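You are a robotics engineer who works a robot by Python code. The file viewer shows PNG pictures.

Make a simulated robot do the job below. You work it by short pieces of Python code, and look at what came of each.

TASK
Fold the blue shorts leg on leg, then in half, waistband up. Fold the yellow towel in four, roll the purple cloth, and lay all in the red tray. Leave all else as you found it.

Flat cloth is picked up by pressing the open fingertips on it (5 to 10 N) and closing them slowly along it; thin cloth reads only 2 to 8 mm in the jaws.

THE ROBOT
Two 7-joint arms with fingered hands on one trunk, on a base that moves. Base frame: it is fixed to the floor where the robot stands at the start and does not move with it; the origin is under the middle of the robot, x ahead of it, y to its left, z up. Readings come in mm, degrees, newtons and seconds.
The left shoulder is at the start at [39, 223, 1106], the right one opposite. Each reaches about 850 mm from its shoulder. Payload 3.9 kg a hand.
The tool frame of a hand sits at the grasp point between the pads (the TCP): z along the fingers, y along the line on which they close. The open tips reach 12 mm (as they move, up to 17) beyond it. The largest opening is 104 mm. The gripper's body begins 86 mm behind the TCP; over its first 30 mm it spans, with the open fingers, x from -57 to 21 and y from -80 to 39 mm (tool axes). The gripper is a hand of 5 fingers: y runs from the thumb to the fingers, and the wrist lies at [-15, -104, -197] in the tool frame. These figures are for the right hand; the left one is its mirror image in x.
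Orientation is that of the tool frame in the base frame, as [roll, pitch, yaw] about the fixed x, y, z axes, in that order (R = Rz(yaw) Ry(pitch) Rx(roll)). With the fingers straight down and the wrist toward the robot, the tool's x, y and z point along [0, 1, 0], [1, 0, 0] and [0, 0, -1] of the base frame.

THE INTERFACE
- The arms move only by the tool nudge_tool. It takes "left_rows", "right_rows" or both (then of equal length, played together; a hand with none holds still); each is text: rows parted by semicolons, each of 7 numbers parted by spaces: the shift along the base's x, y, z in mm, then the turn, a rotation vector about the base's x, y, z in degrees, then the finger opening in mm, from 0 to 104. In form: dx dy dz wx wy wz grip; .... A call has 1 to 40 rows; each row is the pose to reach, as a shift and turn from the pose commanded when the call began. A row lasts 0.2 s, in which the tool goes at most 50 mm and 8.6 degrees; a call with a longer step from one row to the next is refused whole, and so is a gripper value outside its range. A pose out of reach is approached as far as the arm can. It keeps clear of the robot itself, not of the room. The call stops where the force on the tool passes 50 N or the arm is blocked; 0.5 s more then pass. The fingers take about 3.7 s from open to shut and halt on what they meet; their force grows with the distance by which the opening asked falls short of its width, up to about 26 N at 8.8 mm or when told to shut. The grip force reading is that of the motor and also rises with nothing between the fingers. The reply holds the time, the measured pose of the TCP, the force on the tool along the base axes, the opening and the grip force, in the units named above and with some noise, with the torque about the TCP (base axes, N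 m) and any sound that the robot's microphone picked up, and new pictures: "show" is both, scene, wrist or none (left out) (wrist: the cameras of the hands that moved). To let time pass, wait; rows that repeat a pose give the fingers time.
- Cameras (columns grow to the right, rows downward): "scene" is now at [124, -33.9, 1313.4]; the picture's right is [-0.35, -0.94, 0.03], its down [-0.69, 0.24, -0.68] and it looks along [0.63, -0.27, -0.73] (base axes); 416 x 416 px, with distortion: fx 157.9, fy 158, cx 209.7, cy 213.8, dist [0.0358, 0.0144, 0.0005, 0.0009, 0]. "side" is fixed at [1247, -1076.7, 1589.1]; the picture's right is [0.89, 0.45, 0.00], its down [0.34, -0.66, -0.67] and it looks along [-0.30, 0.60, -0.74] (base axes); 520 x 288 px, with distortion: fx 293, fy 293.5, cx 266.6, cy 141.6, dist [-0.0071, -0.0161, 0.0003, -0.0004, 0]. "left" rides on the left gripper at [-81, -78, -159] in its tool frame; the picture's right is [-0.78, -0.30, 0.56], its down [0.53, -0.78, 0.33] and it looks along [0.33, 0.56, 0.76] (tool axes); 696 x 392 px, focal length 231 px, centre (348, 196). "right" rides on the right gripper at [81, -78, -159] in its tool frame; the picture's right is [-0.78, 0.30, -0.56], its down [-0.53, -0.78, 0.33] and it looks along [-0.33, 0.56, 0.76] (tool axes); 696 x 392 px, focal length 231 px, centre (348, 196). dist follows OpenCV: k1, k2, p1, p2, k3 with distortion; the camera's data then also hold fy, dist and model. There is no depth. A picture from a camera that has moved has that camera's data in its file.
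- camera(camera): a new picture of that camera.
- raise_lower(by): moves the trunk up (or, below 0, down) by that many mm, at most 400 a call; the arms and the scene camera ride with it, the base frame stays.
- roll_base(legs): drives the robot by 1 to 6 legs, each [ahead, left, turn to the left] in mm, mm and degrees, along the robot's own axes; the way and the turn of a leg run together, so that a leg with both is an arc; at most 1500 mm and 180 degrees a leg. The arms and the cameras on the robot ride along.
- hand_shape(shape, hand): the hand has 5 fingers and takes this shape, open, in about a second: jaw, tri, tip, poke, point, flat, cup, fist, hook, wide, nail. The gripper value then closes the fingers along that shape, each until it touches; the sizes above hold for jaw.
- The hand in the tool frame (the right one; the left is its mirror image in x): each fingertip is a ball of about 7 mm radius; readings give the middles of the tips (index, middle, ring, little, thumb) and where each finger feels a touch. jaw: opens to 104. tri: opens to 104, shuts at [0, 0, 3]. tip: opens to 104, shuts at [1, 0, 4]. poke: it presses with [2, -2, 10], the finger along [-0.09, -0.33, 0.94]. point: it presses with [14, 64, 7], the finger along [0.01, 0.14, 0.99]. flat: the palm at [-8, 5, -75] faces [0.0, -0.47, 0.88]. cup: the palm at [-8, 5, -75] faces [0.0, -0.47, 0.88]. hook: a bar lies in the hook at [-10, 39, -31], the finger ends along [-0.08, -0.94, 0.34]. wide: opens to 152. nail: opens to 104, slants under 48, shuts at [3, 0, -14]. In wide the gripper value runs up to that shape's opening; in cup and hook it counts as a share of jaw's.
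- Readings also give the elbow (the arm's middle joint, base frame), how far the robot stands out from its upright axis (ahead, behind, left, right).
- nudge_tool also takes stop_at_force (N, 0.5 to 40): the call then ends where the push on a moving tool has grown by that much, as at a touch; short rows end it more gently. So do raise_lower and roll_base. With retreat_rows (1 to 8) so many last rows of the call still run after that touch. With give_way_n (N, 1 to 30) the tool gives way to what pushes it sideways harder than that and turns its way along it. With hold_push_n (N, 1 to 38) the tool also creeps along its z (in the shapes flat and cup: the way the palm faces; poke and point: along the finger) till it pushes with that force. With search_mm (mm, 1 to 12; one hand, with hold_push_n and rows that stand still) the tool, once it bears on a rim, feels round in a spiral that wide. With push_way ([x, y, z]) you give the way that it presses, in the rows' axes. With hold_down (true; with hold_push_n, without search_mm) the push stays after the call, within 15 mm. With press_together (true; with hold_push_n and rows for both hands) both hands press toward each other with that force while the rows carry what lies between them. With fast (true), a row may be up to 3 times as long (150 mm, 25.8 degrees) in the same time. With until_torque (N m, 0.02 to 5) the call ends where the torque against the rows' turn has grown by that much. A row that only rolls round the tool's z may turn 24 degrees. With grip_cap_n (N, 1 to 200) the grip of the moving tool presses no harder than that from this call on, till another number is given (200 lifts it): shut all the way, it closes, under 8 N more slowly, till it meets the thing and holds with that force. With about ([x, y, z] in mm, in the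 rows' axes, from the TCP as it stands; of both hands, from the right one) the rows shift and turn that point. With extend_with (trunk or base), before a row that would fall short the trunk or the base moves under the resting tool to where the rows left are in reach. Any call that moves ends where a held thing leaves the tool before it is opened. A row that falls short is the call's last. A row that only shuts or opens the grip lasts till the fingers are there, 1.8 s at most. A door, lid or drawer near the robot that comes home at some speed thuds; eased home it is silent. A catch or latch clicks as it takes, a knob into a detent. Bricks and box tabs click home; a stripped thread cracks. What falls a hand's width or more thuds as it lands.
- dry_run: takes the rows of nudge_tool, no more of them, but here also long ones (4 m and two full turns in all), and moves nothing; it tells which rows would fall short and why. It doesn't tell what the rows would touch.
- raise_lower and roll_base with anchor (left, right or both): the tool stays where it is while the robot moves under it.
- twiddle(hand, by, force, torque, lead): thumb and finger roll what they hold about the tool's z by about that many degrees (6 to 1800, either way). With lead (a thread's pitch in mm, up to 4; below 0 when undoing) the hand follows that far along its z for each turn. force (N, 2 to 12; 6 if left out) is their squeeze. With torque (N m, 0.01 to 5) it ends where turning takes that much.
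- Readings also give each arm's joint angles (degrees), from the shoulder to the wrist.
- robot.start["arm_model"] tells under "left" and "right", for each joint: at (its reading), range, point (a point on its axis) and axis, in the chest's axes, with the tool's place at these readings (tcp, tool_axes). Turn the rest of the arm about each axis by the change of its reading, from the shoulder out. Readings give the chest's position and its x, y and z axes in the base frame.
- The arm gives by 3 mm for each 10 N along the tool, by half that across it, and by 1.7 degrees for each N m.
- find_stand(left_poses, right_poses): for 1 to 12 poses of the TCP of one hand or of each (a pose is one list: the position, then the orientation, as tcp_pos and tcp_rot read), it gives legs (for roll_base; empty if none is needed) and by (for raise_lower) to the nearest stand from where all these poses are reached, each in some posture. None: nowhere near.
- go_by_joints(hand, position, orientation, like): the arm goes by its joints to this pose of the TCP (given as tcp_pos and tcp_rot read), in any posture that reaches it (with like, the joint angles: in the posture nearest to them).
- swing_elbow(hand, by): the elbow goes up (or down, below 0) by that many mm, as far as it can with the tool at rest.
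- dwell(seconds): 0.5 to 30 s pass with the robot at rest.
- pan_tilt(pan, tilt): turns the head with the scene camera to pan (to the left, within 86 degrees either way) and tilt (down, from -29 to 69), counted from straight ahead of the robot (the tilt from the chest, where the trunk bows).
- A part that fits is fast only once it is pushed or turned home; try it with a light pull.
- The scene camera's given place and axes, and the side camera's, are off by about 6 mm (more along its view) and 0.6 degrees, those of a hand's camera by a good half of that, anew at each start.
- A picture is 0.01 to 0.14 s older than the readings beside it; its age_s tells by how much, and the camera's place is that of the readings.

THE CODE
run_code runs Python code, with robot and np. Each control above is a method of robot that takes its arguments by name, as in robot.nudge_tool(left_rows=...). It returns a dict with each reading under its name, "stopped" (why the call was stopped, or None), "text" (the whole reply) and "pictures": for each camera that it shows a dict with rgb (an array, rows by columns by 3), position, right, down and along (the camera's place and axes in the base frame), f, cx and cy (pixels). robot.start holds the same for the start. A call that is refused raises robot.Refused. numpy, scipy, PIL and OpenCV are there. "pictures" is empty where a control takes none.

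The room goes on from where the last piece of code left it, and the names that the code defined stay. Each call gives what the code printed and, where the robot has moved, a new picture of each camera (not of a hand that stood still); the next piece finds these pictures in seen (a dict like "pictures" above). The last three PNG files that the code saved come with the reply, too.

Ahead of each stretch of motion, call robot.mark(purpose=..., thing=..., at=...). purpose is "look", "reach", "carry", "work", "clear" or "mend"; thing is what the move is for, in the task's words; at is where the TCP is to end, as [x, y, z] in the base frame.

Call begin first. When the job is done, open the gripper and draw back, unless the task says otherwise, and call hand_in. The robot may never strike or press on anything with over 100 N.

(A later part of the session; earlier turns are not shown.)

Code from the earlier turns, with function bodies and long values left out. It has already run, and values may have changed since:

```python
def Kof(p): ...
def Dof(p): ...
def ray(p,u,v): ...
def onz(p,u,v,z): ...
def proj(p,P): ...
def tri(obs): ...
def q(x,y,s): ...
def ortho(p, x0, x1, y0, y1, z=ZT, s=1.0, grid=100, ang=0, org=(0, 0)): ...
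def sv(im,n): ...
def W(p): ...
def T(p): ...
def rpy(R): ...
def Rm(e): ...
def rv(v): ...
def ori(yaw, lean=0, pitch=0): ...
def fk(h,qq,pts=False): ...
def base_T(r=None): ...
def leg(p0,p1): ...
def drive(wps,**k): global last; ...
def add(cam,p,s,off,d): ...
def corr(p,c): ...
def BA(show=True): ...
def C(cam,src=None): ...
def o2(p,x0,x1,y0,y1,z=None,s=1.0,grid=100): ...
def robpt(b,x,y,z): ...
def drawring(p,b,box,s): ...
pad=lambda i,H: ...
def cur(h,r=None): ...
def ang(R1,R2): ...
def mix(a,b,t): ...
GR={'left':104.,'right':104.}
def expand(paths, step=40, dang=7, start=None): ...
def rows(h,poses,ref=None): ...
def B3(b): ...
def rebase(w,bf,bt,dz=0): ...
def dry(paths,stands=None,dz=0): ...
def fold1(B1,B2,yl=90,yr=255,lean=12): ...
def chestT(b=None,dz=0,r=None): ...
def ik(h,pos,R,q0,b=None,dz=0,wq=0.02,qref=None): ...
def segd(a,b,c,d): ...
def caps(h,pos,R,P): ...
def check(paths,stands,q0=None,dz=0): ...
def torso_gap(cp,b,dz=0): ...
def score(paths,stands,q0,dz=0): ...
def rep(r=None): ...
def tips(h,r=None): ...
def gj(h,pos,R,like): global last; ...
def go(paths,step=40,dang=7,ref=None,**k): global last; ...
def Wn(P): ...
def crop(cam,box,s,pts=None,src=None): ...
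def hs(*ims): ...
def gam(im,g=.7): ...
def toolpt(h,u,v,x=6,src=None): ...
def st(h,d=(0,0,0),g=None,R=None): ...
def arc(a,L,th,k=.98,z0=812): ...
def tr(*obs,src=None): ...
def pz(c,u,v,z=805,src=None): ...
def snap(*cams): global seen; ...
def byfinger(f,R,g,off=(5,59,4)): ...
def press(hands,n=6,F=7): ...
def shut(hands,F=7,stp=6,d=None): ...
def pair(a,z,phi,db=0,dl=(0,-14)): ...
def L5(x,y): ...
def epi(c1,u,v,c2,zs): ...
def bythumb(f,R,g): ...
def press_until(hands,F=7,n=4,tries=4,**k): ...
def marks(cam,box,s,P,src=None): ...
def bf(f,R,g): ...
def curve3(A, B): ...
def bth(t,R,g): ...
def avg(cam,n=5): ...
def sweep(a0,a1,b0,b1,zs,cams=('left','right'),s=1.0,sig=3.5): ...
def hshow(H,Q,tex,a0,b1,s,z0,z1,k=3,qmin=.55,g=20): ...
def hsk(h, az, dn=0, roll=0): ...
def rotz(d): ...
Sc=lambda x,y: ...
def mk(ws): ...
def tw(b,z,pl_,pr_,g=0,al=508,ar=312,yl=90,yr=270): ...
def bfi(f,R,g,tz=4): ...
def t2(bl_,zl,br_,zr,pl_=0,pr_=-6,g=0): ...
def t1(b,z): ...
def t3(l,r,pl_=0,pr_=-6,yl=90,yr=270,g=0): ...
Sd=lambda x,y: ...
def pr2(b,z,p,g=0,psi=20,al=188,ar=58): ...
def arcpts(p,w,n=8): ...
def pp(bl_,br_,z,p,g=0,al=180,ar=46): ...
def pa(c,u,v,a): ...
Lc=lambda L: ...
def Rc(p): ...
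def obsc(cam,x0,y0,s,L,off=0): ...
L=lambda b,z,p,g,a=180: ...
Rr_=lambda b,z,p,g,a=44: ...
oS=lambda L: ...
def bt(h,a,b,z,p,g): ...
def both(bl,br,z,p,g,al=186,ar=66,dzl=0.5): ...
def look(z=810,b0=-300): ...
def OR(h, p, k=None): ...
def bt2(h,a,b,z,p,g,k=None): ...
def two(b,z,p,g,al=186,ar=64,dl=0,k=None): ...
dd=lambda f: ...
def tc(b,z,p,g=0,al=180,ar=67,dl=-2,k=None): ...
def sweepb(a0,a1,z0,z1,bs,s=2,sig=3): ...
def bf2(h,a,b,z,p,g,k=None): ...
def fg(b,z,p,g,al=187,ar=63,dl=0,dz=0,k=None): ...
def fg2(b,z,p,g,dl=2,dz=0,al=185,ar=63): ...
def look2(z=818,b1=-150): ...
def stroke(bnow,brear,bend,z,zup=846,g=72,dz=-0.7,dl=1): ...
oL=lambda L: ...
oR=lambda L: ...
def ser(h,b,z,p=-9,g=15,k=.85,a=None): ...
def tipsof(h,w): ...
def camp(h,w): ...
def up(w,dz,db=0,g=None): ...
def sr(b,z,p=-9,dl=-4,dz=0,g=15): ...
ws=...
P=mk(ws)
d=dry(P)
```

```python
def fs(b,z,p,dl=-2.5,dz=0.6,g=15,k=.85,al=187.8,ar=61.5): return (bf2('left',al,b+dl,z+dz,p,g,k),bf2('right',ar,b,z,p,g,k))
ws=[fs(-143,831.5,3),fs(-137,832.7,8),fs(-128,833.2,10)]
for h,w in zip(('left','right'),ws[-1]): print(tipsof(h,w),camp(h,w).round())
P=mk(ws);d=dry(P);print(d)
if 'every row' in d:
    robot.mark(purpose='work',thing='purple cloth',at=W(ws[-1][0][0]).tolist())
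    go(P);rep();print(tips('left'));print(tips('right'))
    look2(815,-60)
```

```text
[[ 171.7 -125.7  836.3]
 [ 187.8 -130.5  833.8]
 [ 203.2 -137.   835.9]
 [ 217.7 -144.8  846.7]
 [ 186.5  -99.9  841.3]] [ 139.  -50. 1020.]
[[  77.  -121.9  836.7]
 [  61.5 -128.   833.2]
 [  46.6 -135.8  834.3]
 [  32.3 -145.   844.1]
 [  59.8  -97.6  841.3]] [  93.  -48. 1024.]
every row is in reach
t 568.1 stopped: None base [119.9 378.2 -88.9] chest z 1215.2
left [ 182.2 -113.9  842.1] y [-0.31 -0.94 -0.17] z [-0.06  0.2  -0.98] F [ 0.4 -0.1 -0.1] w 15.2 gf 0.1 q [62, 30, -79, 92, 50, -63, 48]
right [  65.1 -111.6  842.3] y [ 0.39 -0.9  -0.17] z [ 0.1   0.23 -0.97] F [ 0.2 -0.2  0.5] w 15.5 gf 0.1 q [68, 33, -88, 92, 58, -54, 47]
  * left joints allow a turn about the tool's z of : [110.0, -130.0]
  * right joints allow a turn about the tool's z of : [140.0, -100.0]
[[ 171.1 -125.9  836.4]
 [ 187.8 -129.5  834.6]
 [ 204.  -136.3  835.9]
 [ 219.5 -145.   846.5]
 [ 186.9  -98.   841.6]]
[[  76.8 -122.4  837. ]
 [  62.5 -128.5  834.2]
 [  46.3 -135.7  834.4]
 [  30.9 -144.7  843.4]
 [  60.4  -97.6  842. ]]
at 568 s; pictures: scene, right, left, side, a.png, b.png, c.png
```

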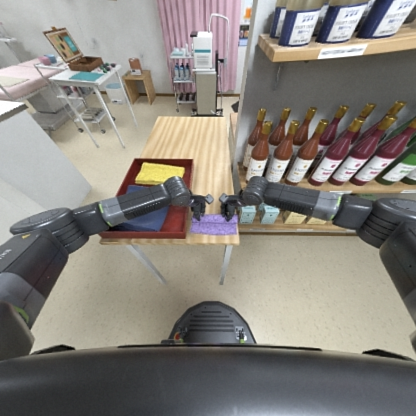

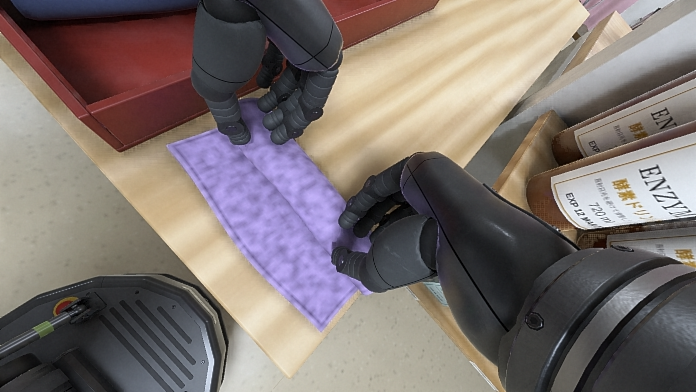

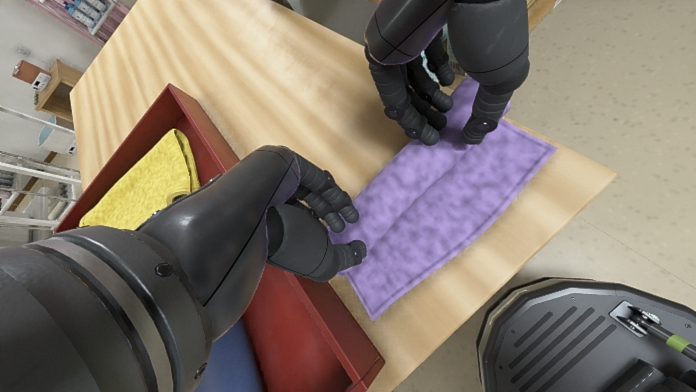

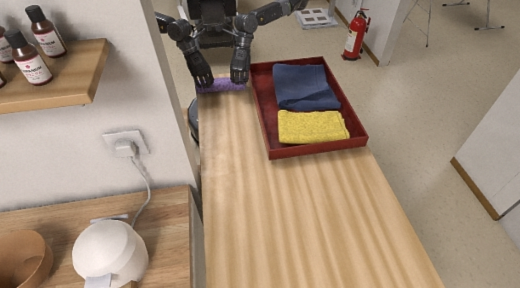

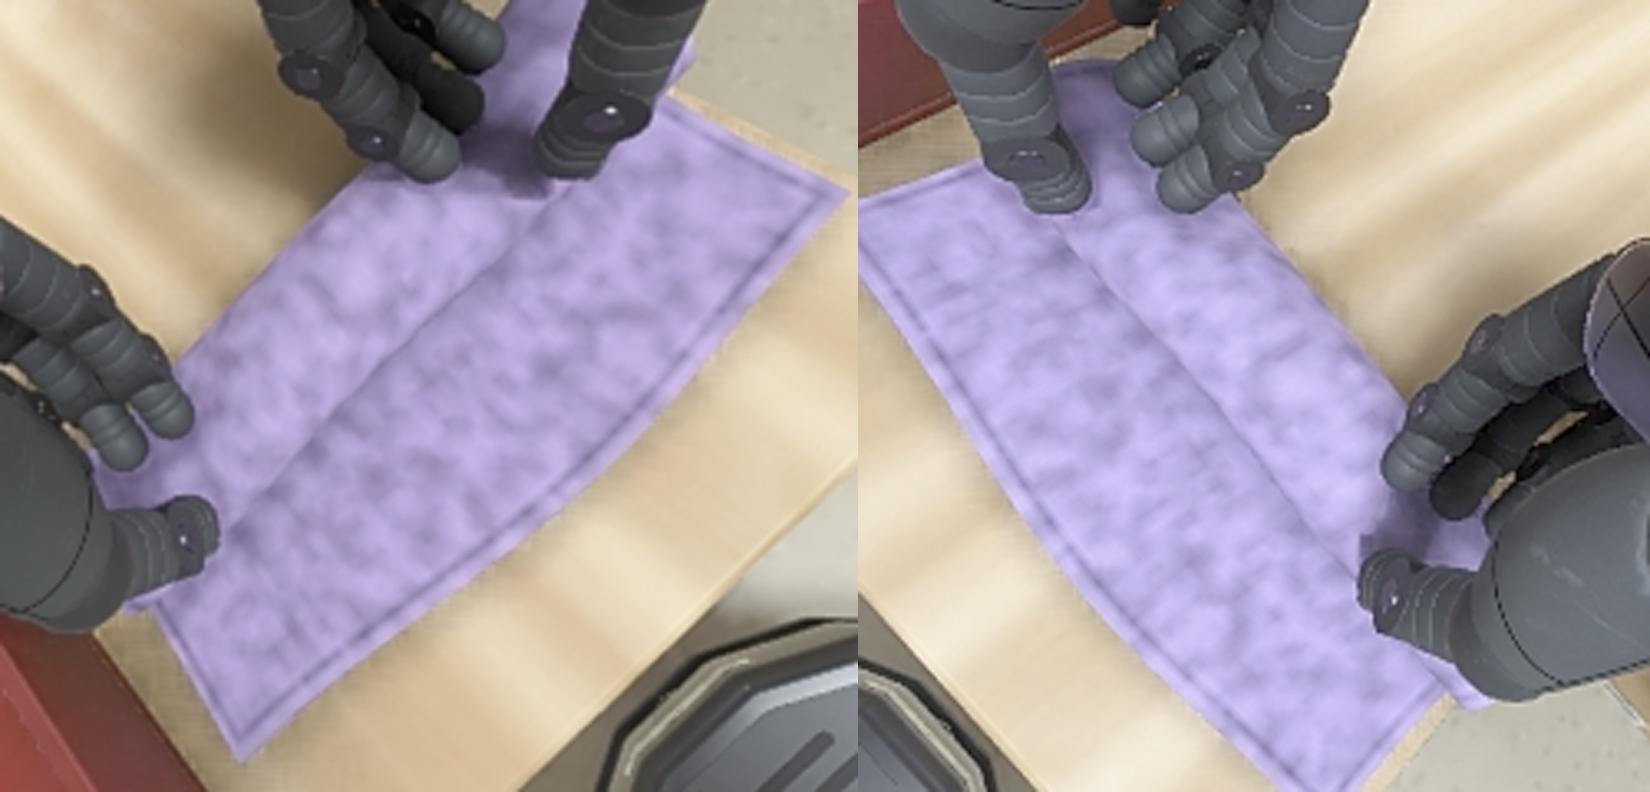

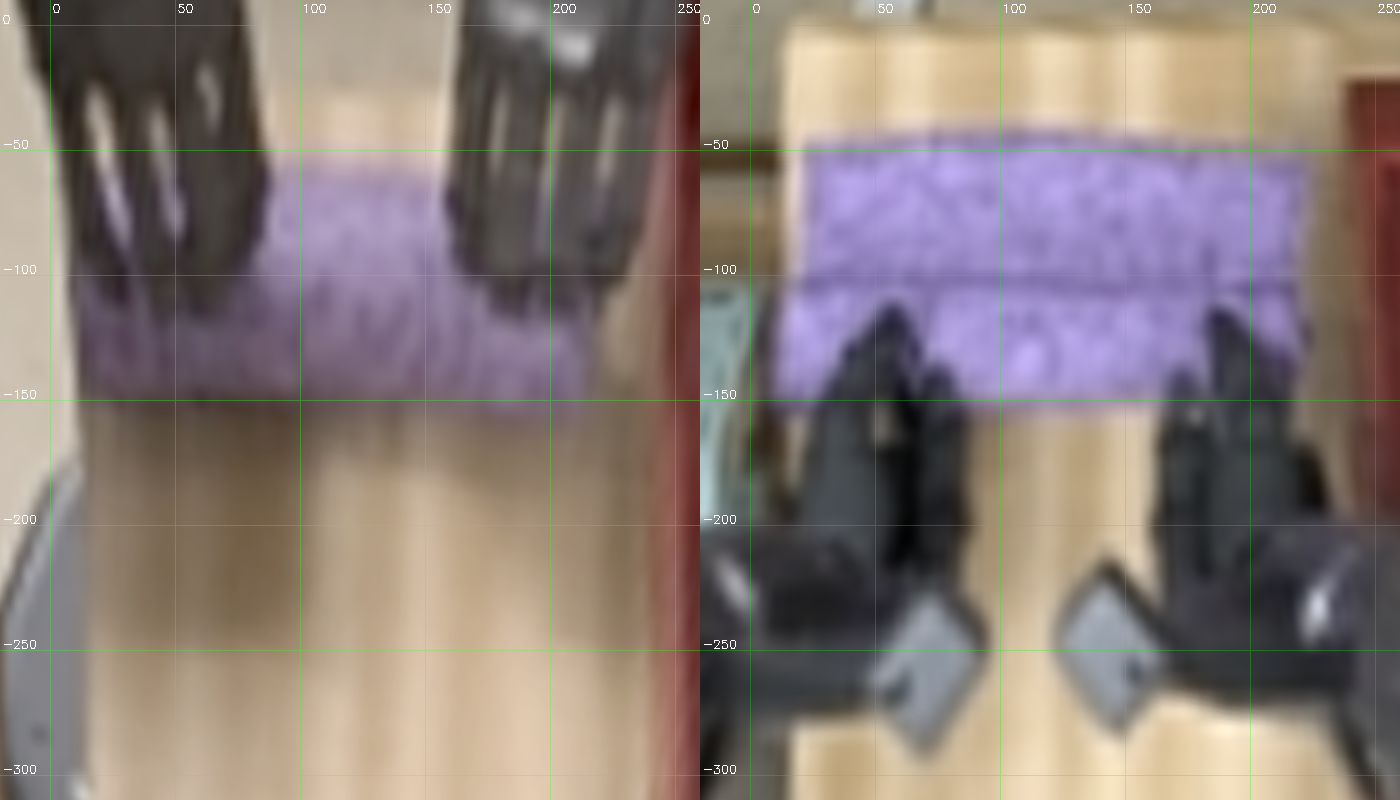

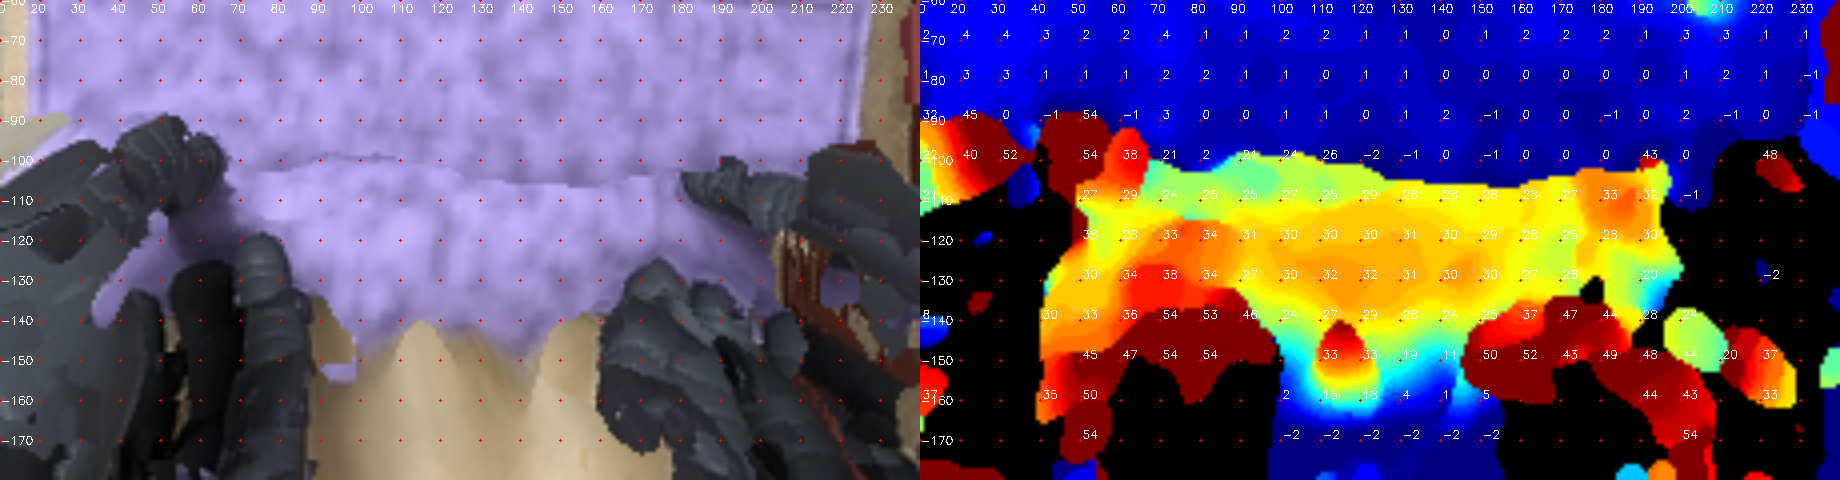

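```python
ws=[fs(-118,833.2,9,dl=-1),fs(-108,833,8,dl=0)]
P=mk(ws);d=dry(P);print(d)
if 'every row' in d:
    robot.mark(purpose='work',thing='purple cloth',at=W(ws[-1][0][0]).tolist())
    go(P);rep();print(tips('left'));print(tips('right'))
    look2(815,-50)
```

```text
every row is in reach
t 569.2 stopped: None base [119.9 378.2 -88.9] chest z 1215.2
left [181.6 -92.7 841.3] y [-0.31 -0.94 -0.14] z [-0.07  0.17 -0.98] F [ 0.4 -0.1  0.3] w 15.2 gf 0.1 q [60, 32, -79, 98, 45, -63, 53]
right [ 65.2 -92.5 841.2] y [ 0.39 -0.91 -0.14] z [ 0.11  0.2  -0.97] F [-0.2  0.1  0.2] w 15.5 gf 0.1 q [67, 36, -88, 98, 53, -54, 52]
  * left joints allow a turn about the tool's z of : [130.0, -150.0]
  * right joints allow a turn about the tool's z of : [160.0, -130.0]
[[ 170.5 -104.9  836.1]
 [ 187.2 -108.5  834.2]
 [ 203.4 -115.2  835.5]
 [ 219.  -123.5  846.2]
 [ 186.2  -76.8  840.3]]
[[  76.9 -103.5  836.4]
 [  62.6 -109.7  833.6]
 [  46.5 -116.9  833.8]
 [  30.9 -125.5  842.9]
 [  60.5  -78.5  840.5]]
at 569 s; pictures: scene, right, left, side, a.png, b.png, c.png
```

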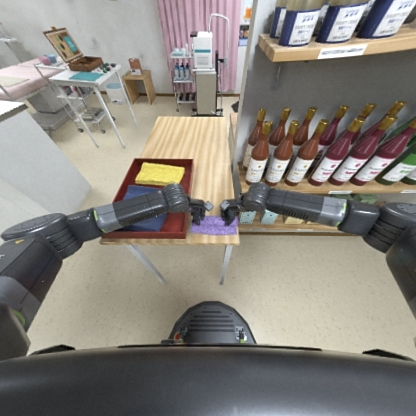

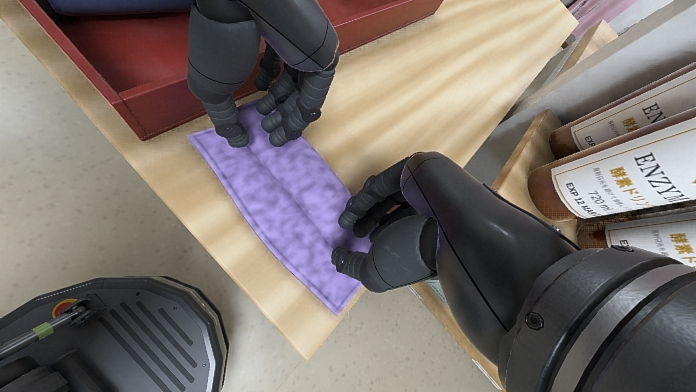

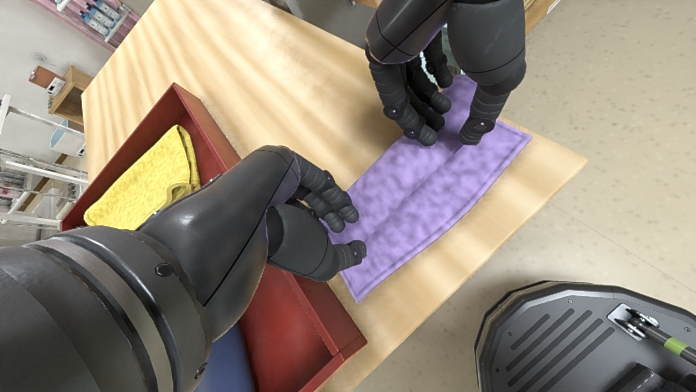

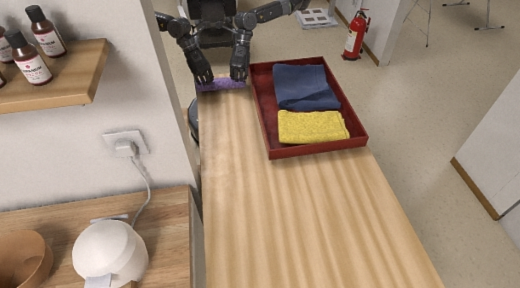

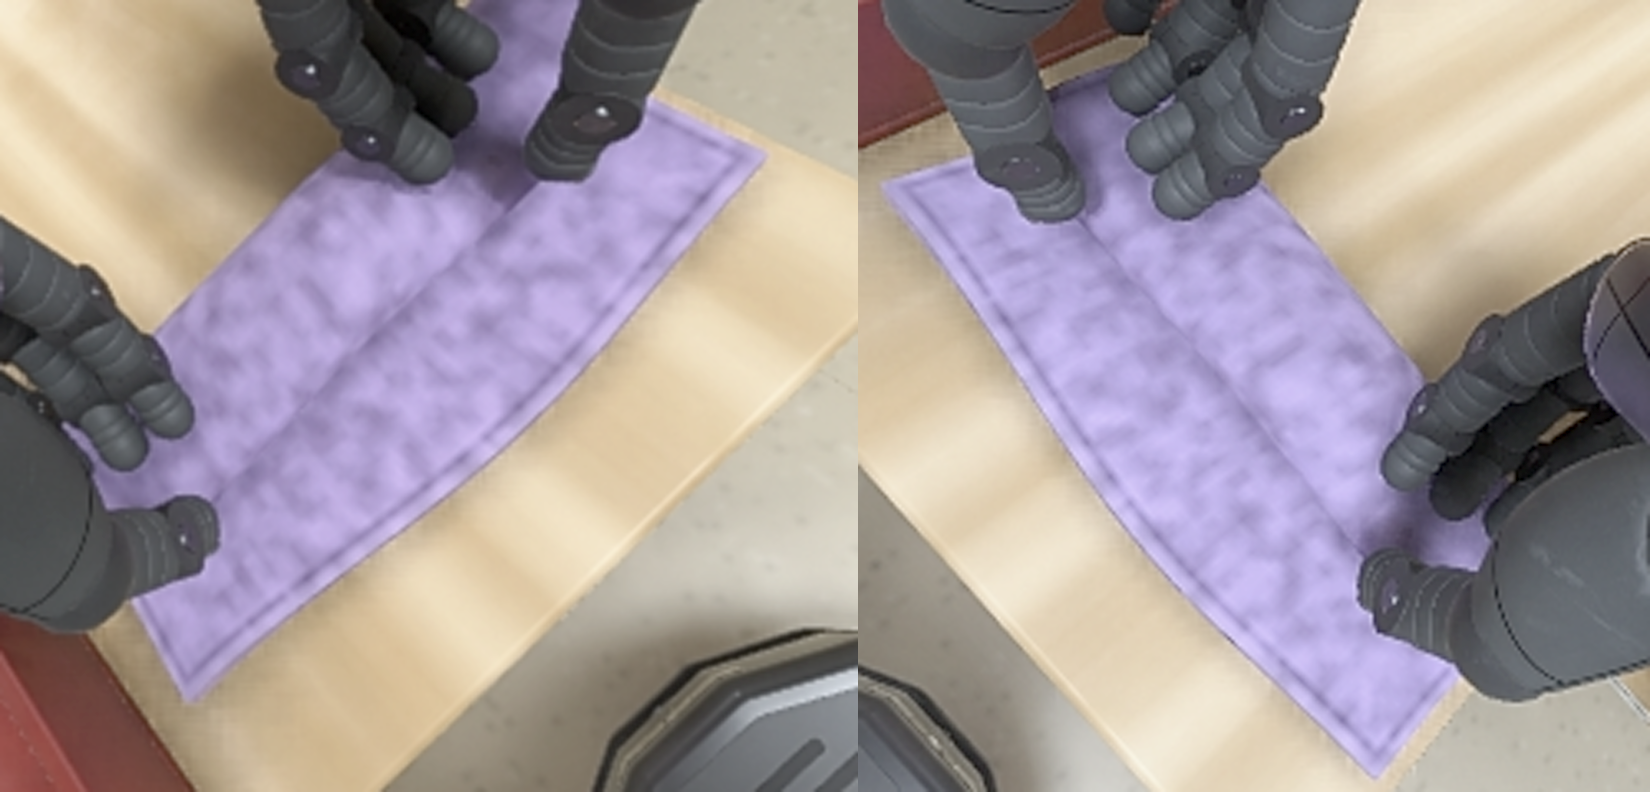

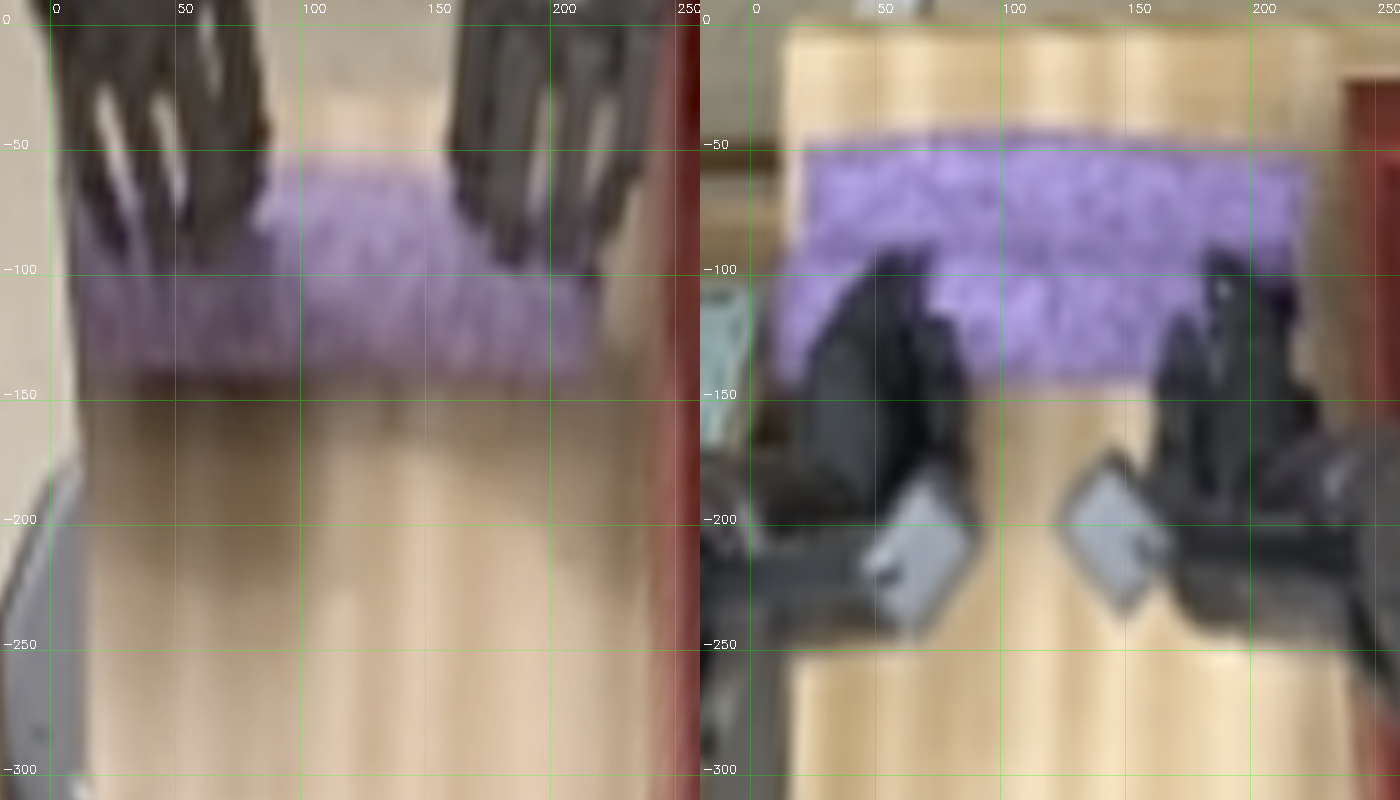

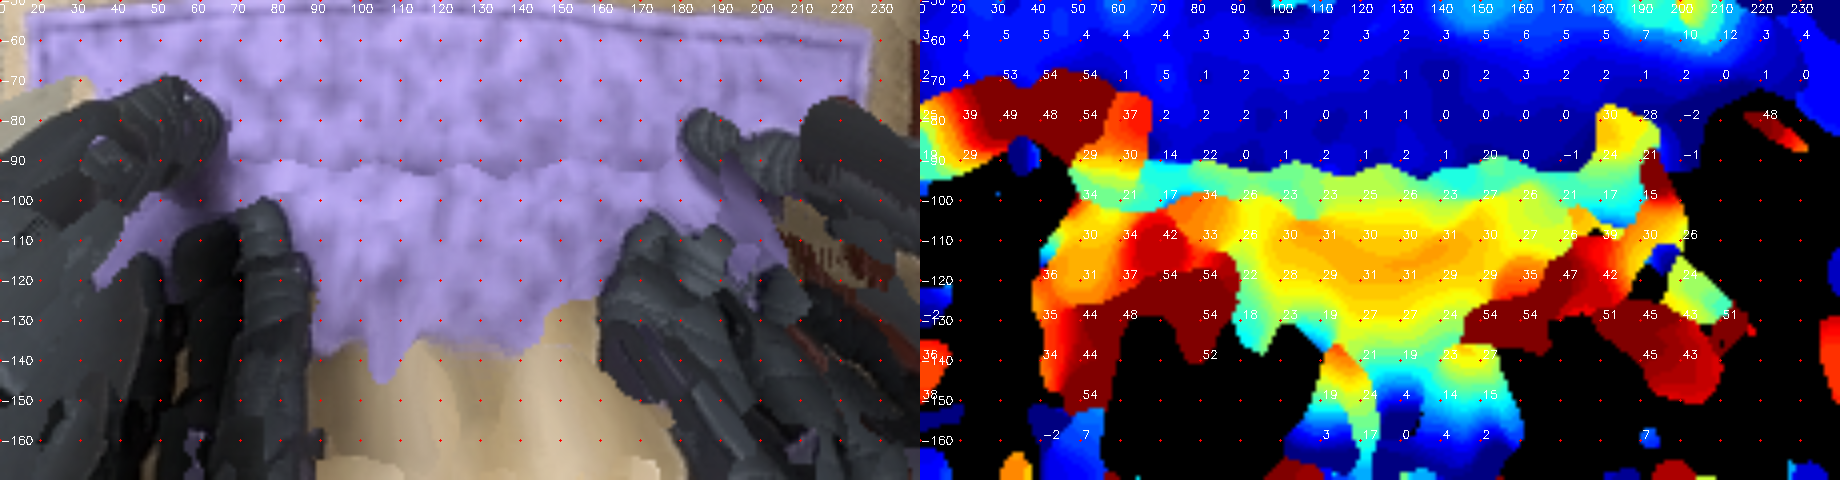

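```python
pl,Rl=cur('left');pr,Rr=cur('right')
L0=(pl,Rl,GR['left']);R0=(pr,Rr,GR['right'])
def th(h,b,z,p=5,g=50,k=.85,a=None):
    a=a if a is not None else (184 if h=='left' else 60)
    return bt2(h,a,b,z,p,g,k)
Lw=[up(L0,16,0,20),th('left',-96,857,7,26),th('left',-122,855,6,32),th('left',-148,851,5,38),th('left',-162,840,5,44),th('left',-161,828,5,50),th('left',-151,827,5,50),th('left',-143,830,5,50)]
for w in Lw: print(tipsof('left',w)[[1,3,4]].tolist(),camp('left',w).round())
print(camp('right',R0).round())
P={'left':Lw}
d=dry(P);print(d)
if 'every row' in d:
    robot.mark(purpose='reach',thing='purple cloth',at=W(Lw[-1][0]).tolist())
    go(P);rep();print(tips('left'));print(tips('right'))
    look2(815,-50)
```

```text
[[186.5, -111.2, 849.4], [216.6, -125.0, 862.4], [186.7, -75.7, 856.5]] [ 141.  -22. 1034.]
[[182.0, -137.3, 849.7], [212.2, -150.8, 862.9], [184.0, -96.0, 857.0]] [ 137.  -43. 1033.]
[[180.3, -169.1, 847.8], [210.5, -182.3, 861.0], [184.0, -122.0, 855.0]] [ 137.  -69. 1030.]
[[178.5, -200.9, 844.1], [208.9, -213.9, 857.3], [184.0, -148.0, 851.0]] [ 137.  -95. 1025.]
[[176.7, -220.6, 832.5], [207.1, -233.6, 845.8], [184.0, -162.0, 840.0]] [ 136. -112. 1014.]
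[[174.9, -225.3, 820.0], [205.3, -238.3, 833.3], [184.0, -161.0, 828.0]] [ 135. -113. 1002.]
[[174.9, -215.3, 819.0], [205.3, -228.3, 832.3], [184.0, -151.0, 827.0]] [ 135. -103. 1001.]
[[174.9, -207.3, 822.0], [205.3, -220.3, 835.3], [184.0, -143.0, 830.0]] [ 135.  -95. 1004.]
[  92.  -24. 1021.]
every row is in reach
t 571.3 stopped: None base [119.9 378.2 -88.9] chest z 1215.8
left [ 175.  -173.7  829.4] y [-0.3  -0.95 -0.09] z [-0.09  0.12 -0.99] F [0.2 0.1 0.2] w 49.2 gf 0.1 q [62, 24, -78, 78, 48, -55, 42]
right [ 65.7 -92.  841.3] y [ 0.39 -0.91 -0.14] z [ 0.11  0.2  -0.97] F [-0.1  0.2  0.3] w 15.5 gf 0.0 q [67, 35, -88, 98, 53, -54, 52]
  * left joints allow a turn about the tool's z of : [80.0, -100.0]
[[ 159.4 -201.7  823.3]
 [ 174.5 -207.6  821.9]
 [ 191.7 -212.   823.7]
 [ 206.4 -220.9  833.7]
 [ 184.6 -142.6  829.4]]
[[  77.5 -103.   836.5]
 [  63.2 -109.2  833.7]
 [  47.  -116.4  833.9]
 [  31.4 -125.1  843. ]
 [  60.9  -78.   840.6]]
at 571 s; pictures: scene, left, side, a.png, b.png, c.png
```

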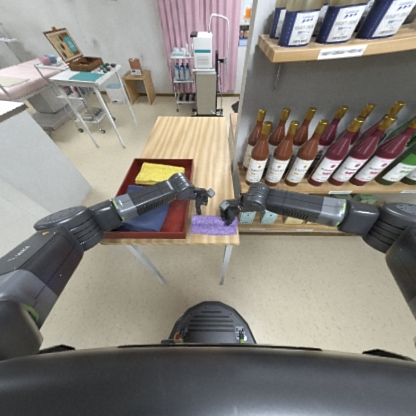

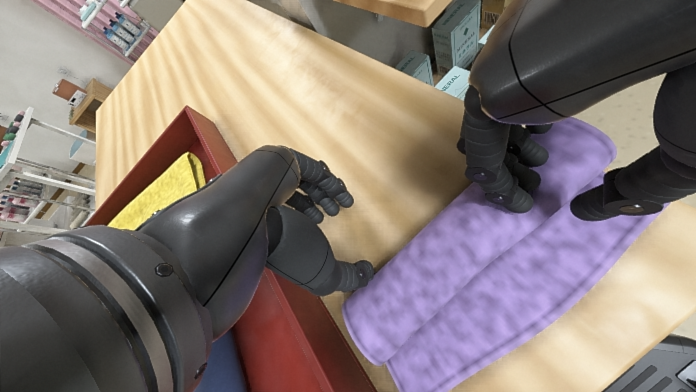

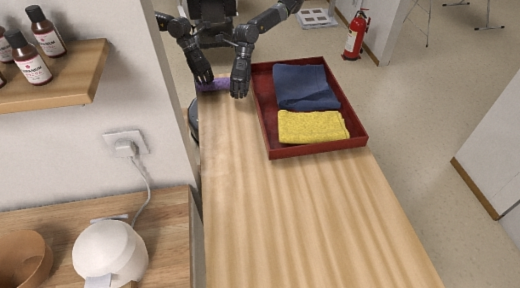

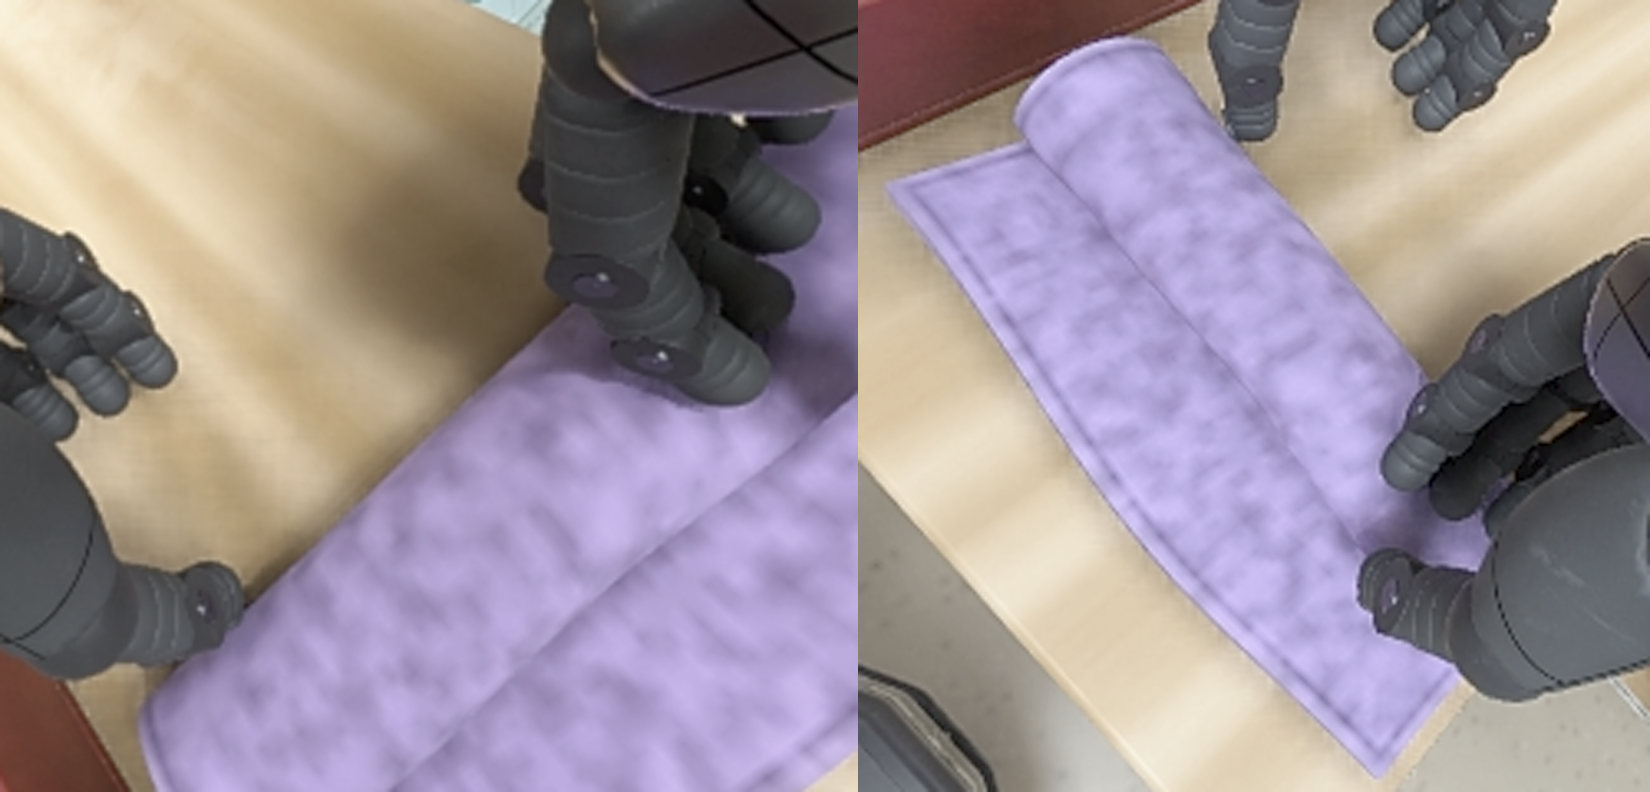

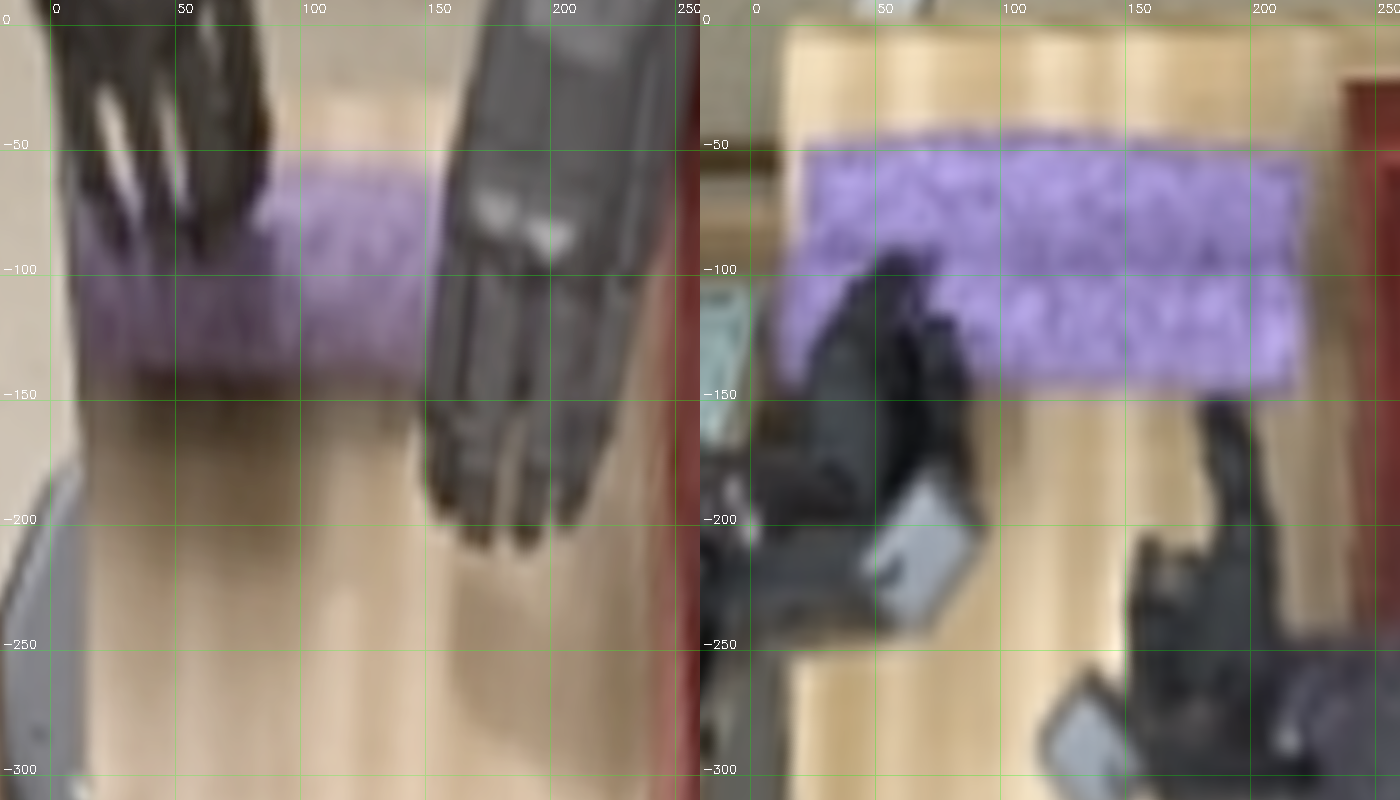

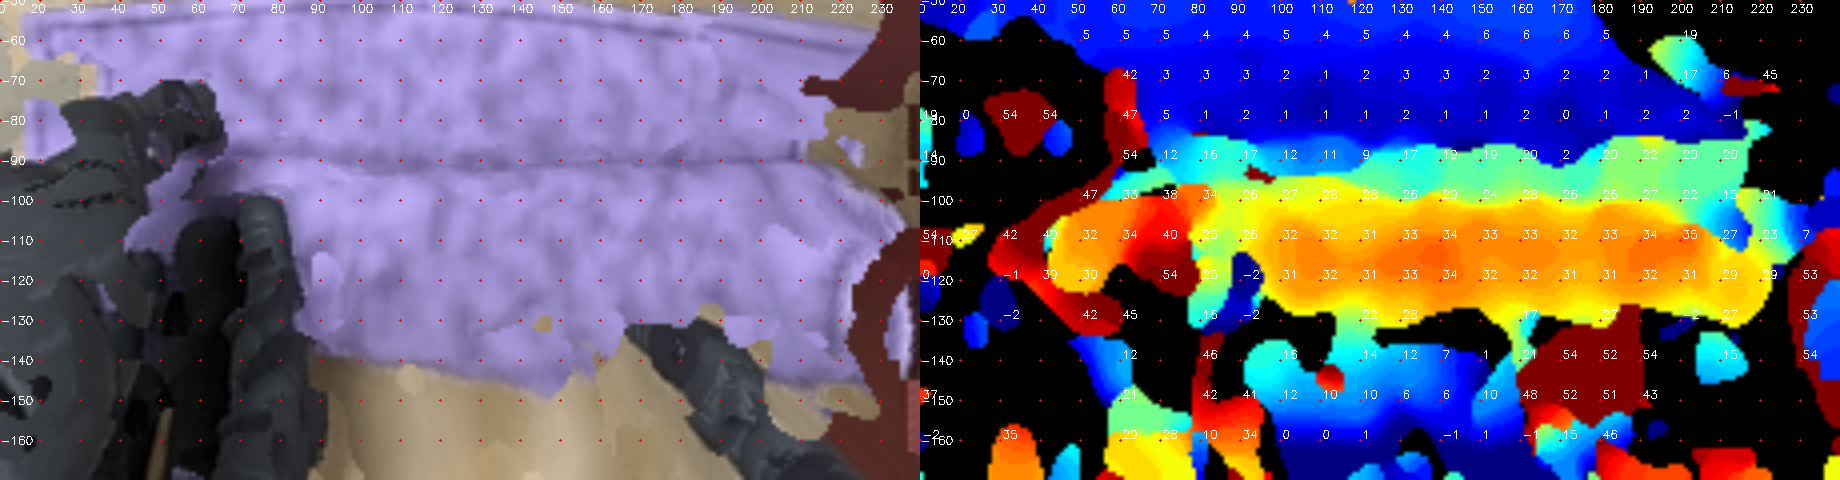

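```python
pr,Rr=cur('right');R0=(pr,Rr,GR['right'])
A=55
Rw=[up(R0,16,0,20),th('right',-98,857,7,26,a=A+2),th('right',-124,855,6,32,a=A),th('right',-150,851,5,38,a=A),th('right',-164,840,5,44,a=A),th('right',-163,828,5,50,a=A),th('right',-152,827,5,50,a=A),th('right',-142,829,5,50,a=A)]
for w in Rw: print(tipsof('right',w)[[1,3,4]].tolist(),camp('right',w).round())
P={'right':Rw}
d=dry(P);print(d)
if 'every row' in d:
    robot.mark(purpose='reach',thing='purple cloth',at=W(Rw[-1][0]).tolist())
    go(P);rep();print(tips('left'));print(tips('right'))
    look2(815,-50)
```

```text
[[62.7, -110.6, 848.8], [33.4, -127.3, 859.9], [59.1, -75.5, 856.7]] [  92.  -23. 1037.]
[[62.8, -138.8, 849.1], [33.2, -155.1, 860.3], [57.0, -98.0, 857.0]] [  90.  -45. 1037.]
[[63.1, -170.5, 847.2], [33.3, -186.4, 858.4], [55.0, -124.0, 855.0]] [  88.  -71. 1034.]
[[65.3, -202.1, 843.5], [35.4, -217.8, 854.8], [55.0, -150.0, 851.0]] [  88.  -97. 1029.]
[[67.6, -221.6, 832.0], [37.7, -237.3, 843.3], [55.0, -164.0, 840.0]] [  89. -114. 1018.]
[[69.9, -226.1, 819.4], [40.0, -241.9, 830.7], [55.0, -163.0, 828.0]] [  90. -115. 1005.]
[[69.9, -215.1, 818.4], [40.0, -230.9, 829.7], [55.0, -152.0, 827.0]] [  90. -104. 1004.]
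[[69.9, -205.1, 820.4], [40.0, -220.9, 831.7], [55.0, -142.0, 829.0]] [  90.  -94. 1006.]
every row is in reach
t 573.3 stopped: None base [119.9 378.2 -88.9] chest z 1215.1
left [ 174.9 -173.7  829.8] y [-0.3  -0.95 -0.09] z [-0.09  0.12 -0.99] F [0.3 0.1 0.2] w 49.2 gf 0.1 q [62, 24, -77, 79, 48, -56, 42]
right [  66.6 -172.2  829. ] y [ 0.38 -0.92 -0.08] z [ 0.14  0.14 -0.98] F [0.  0.2 0.3] w 48.1 gf 0.1 q [67, 29, -86, 80, 58, -46, 40]
  * right joints allow a turn about the tool's z of : [110.0, -80.0]
[[ 159.2 -201.7  823.7]
 [ 174.3 -207.6  822.3]
 [ 191.5 -212.1  824.1]
 [ 206.2 -220.9  834.1]
 [ 184.5 -142.6  829.8]]
[[  84.6 -199.3  823.4]
 [  70.  -205.   820.5]
 [  53.7 -212.4  821. ]
 [  39.7 -221.3  830.7]
 [  54.4 -141.8  829. ]]
at 573 s; pictures: scene, right, side, a.png, b.png, c.png
```

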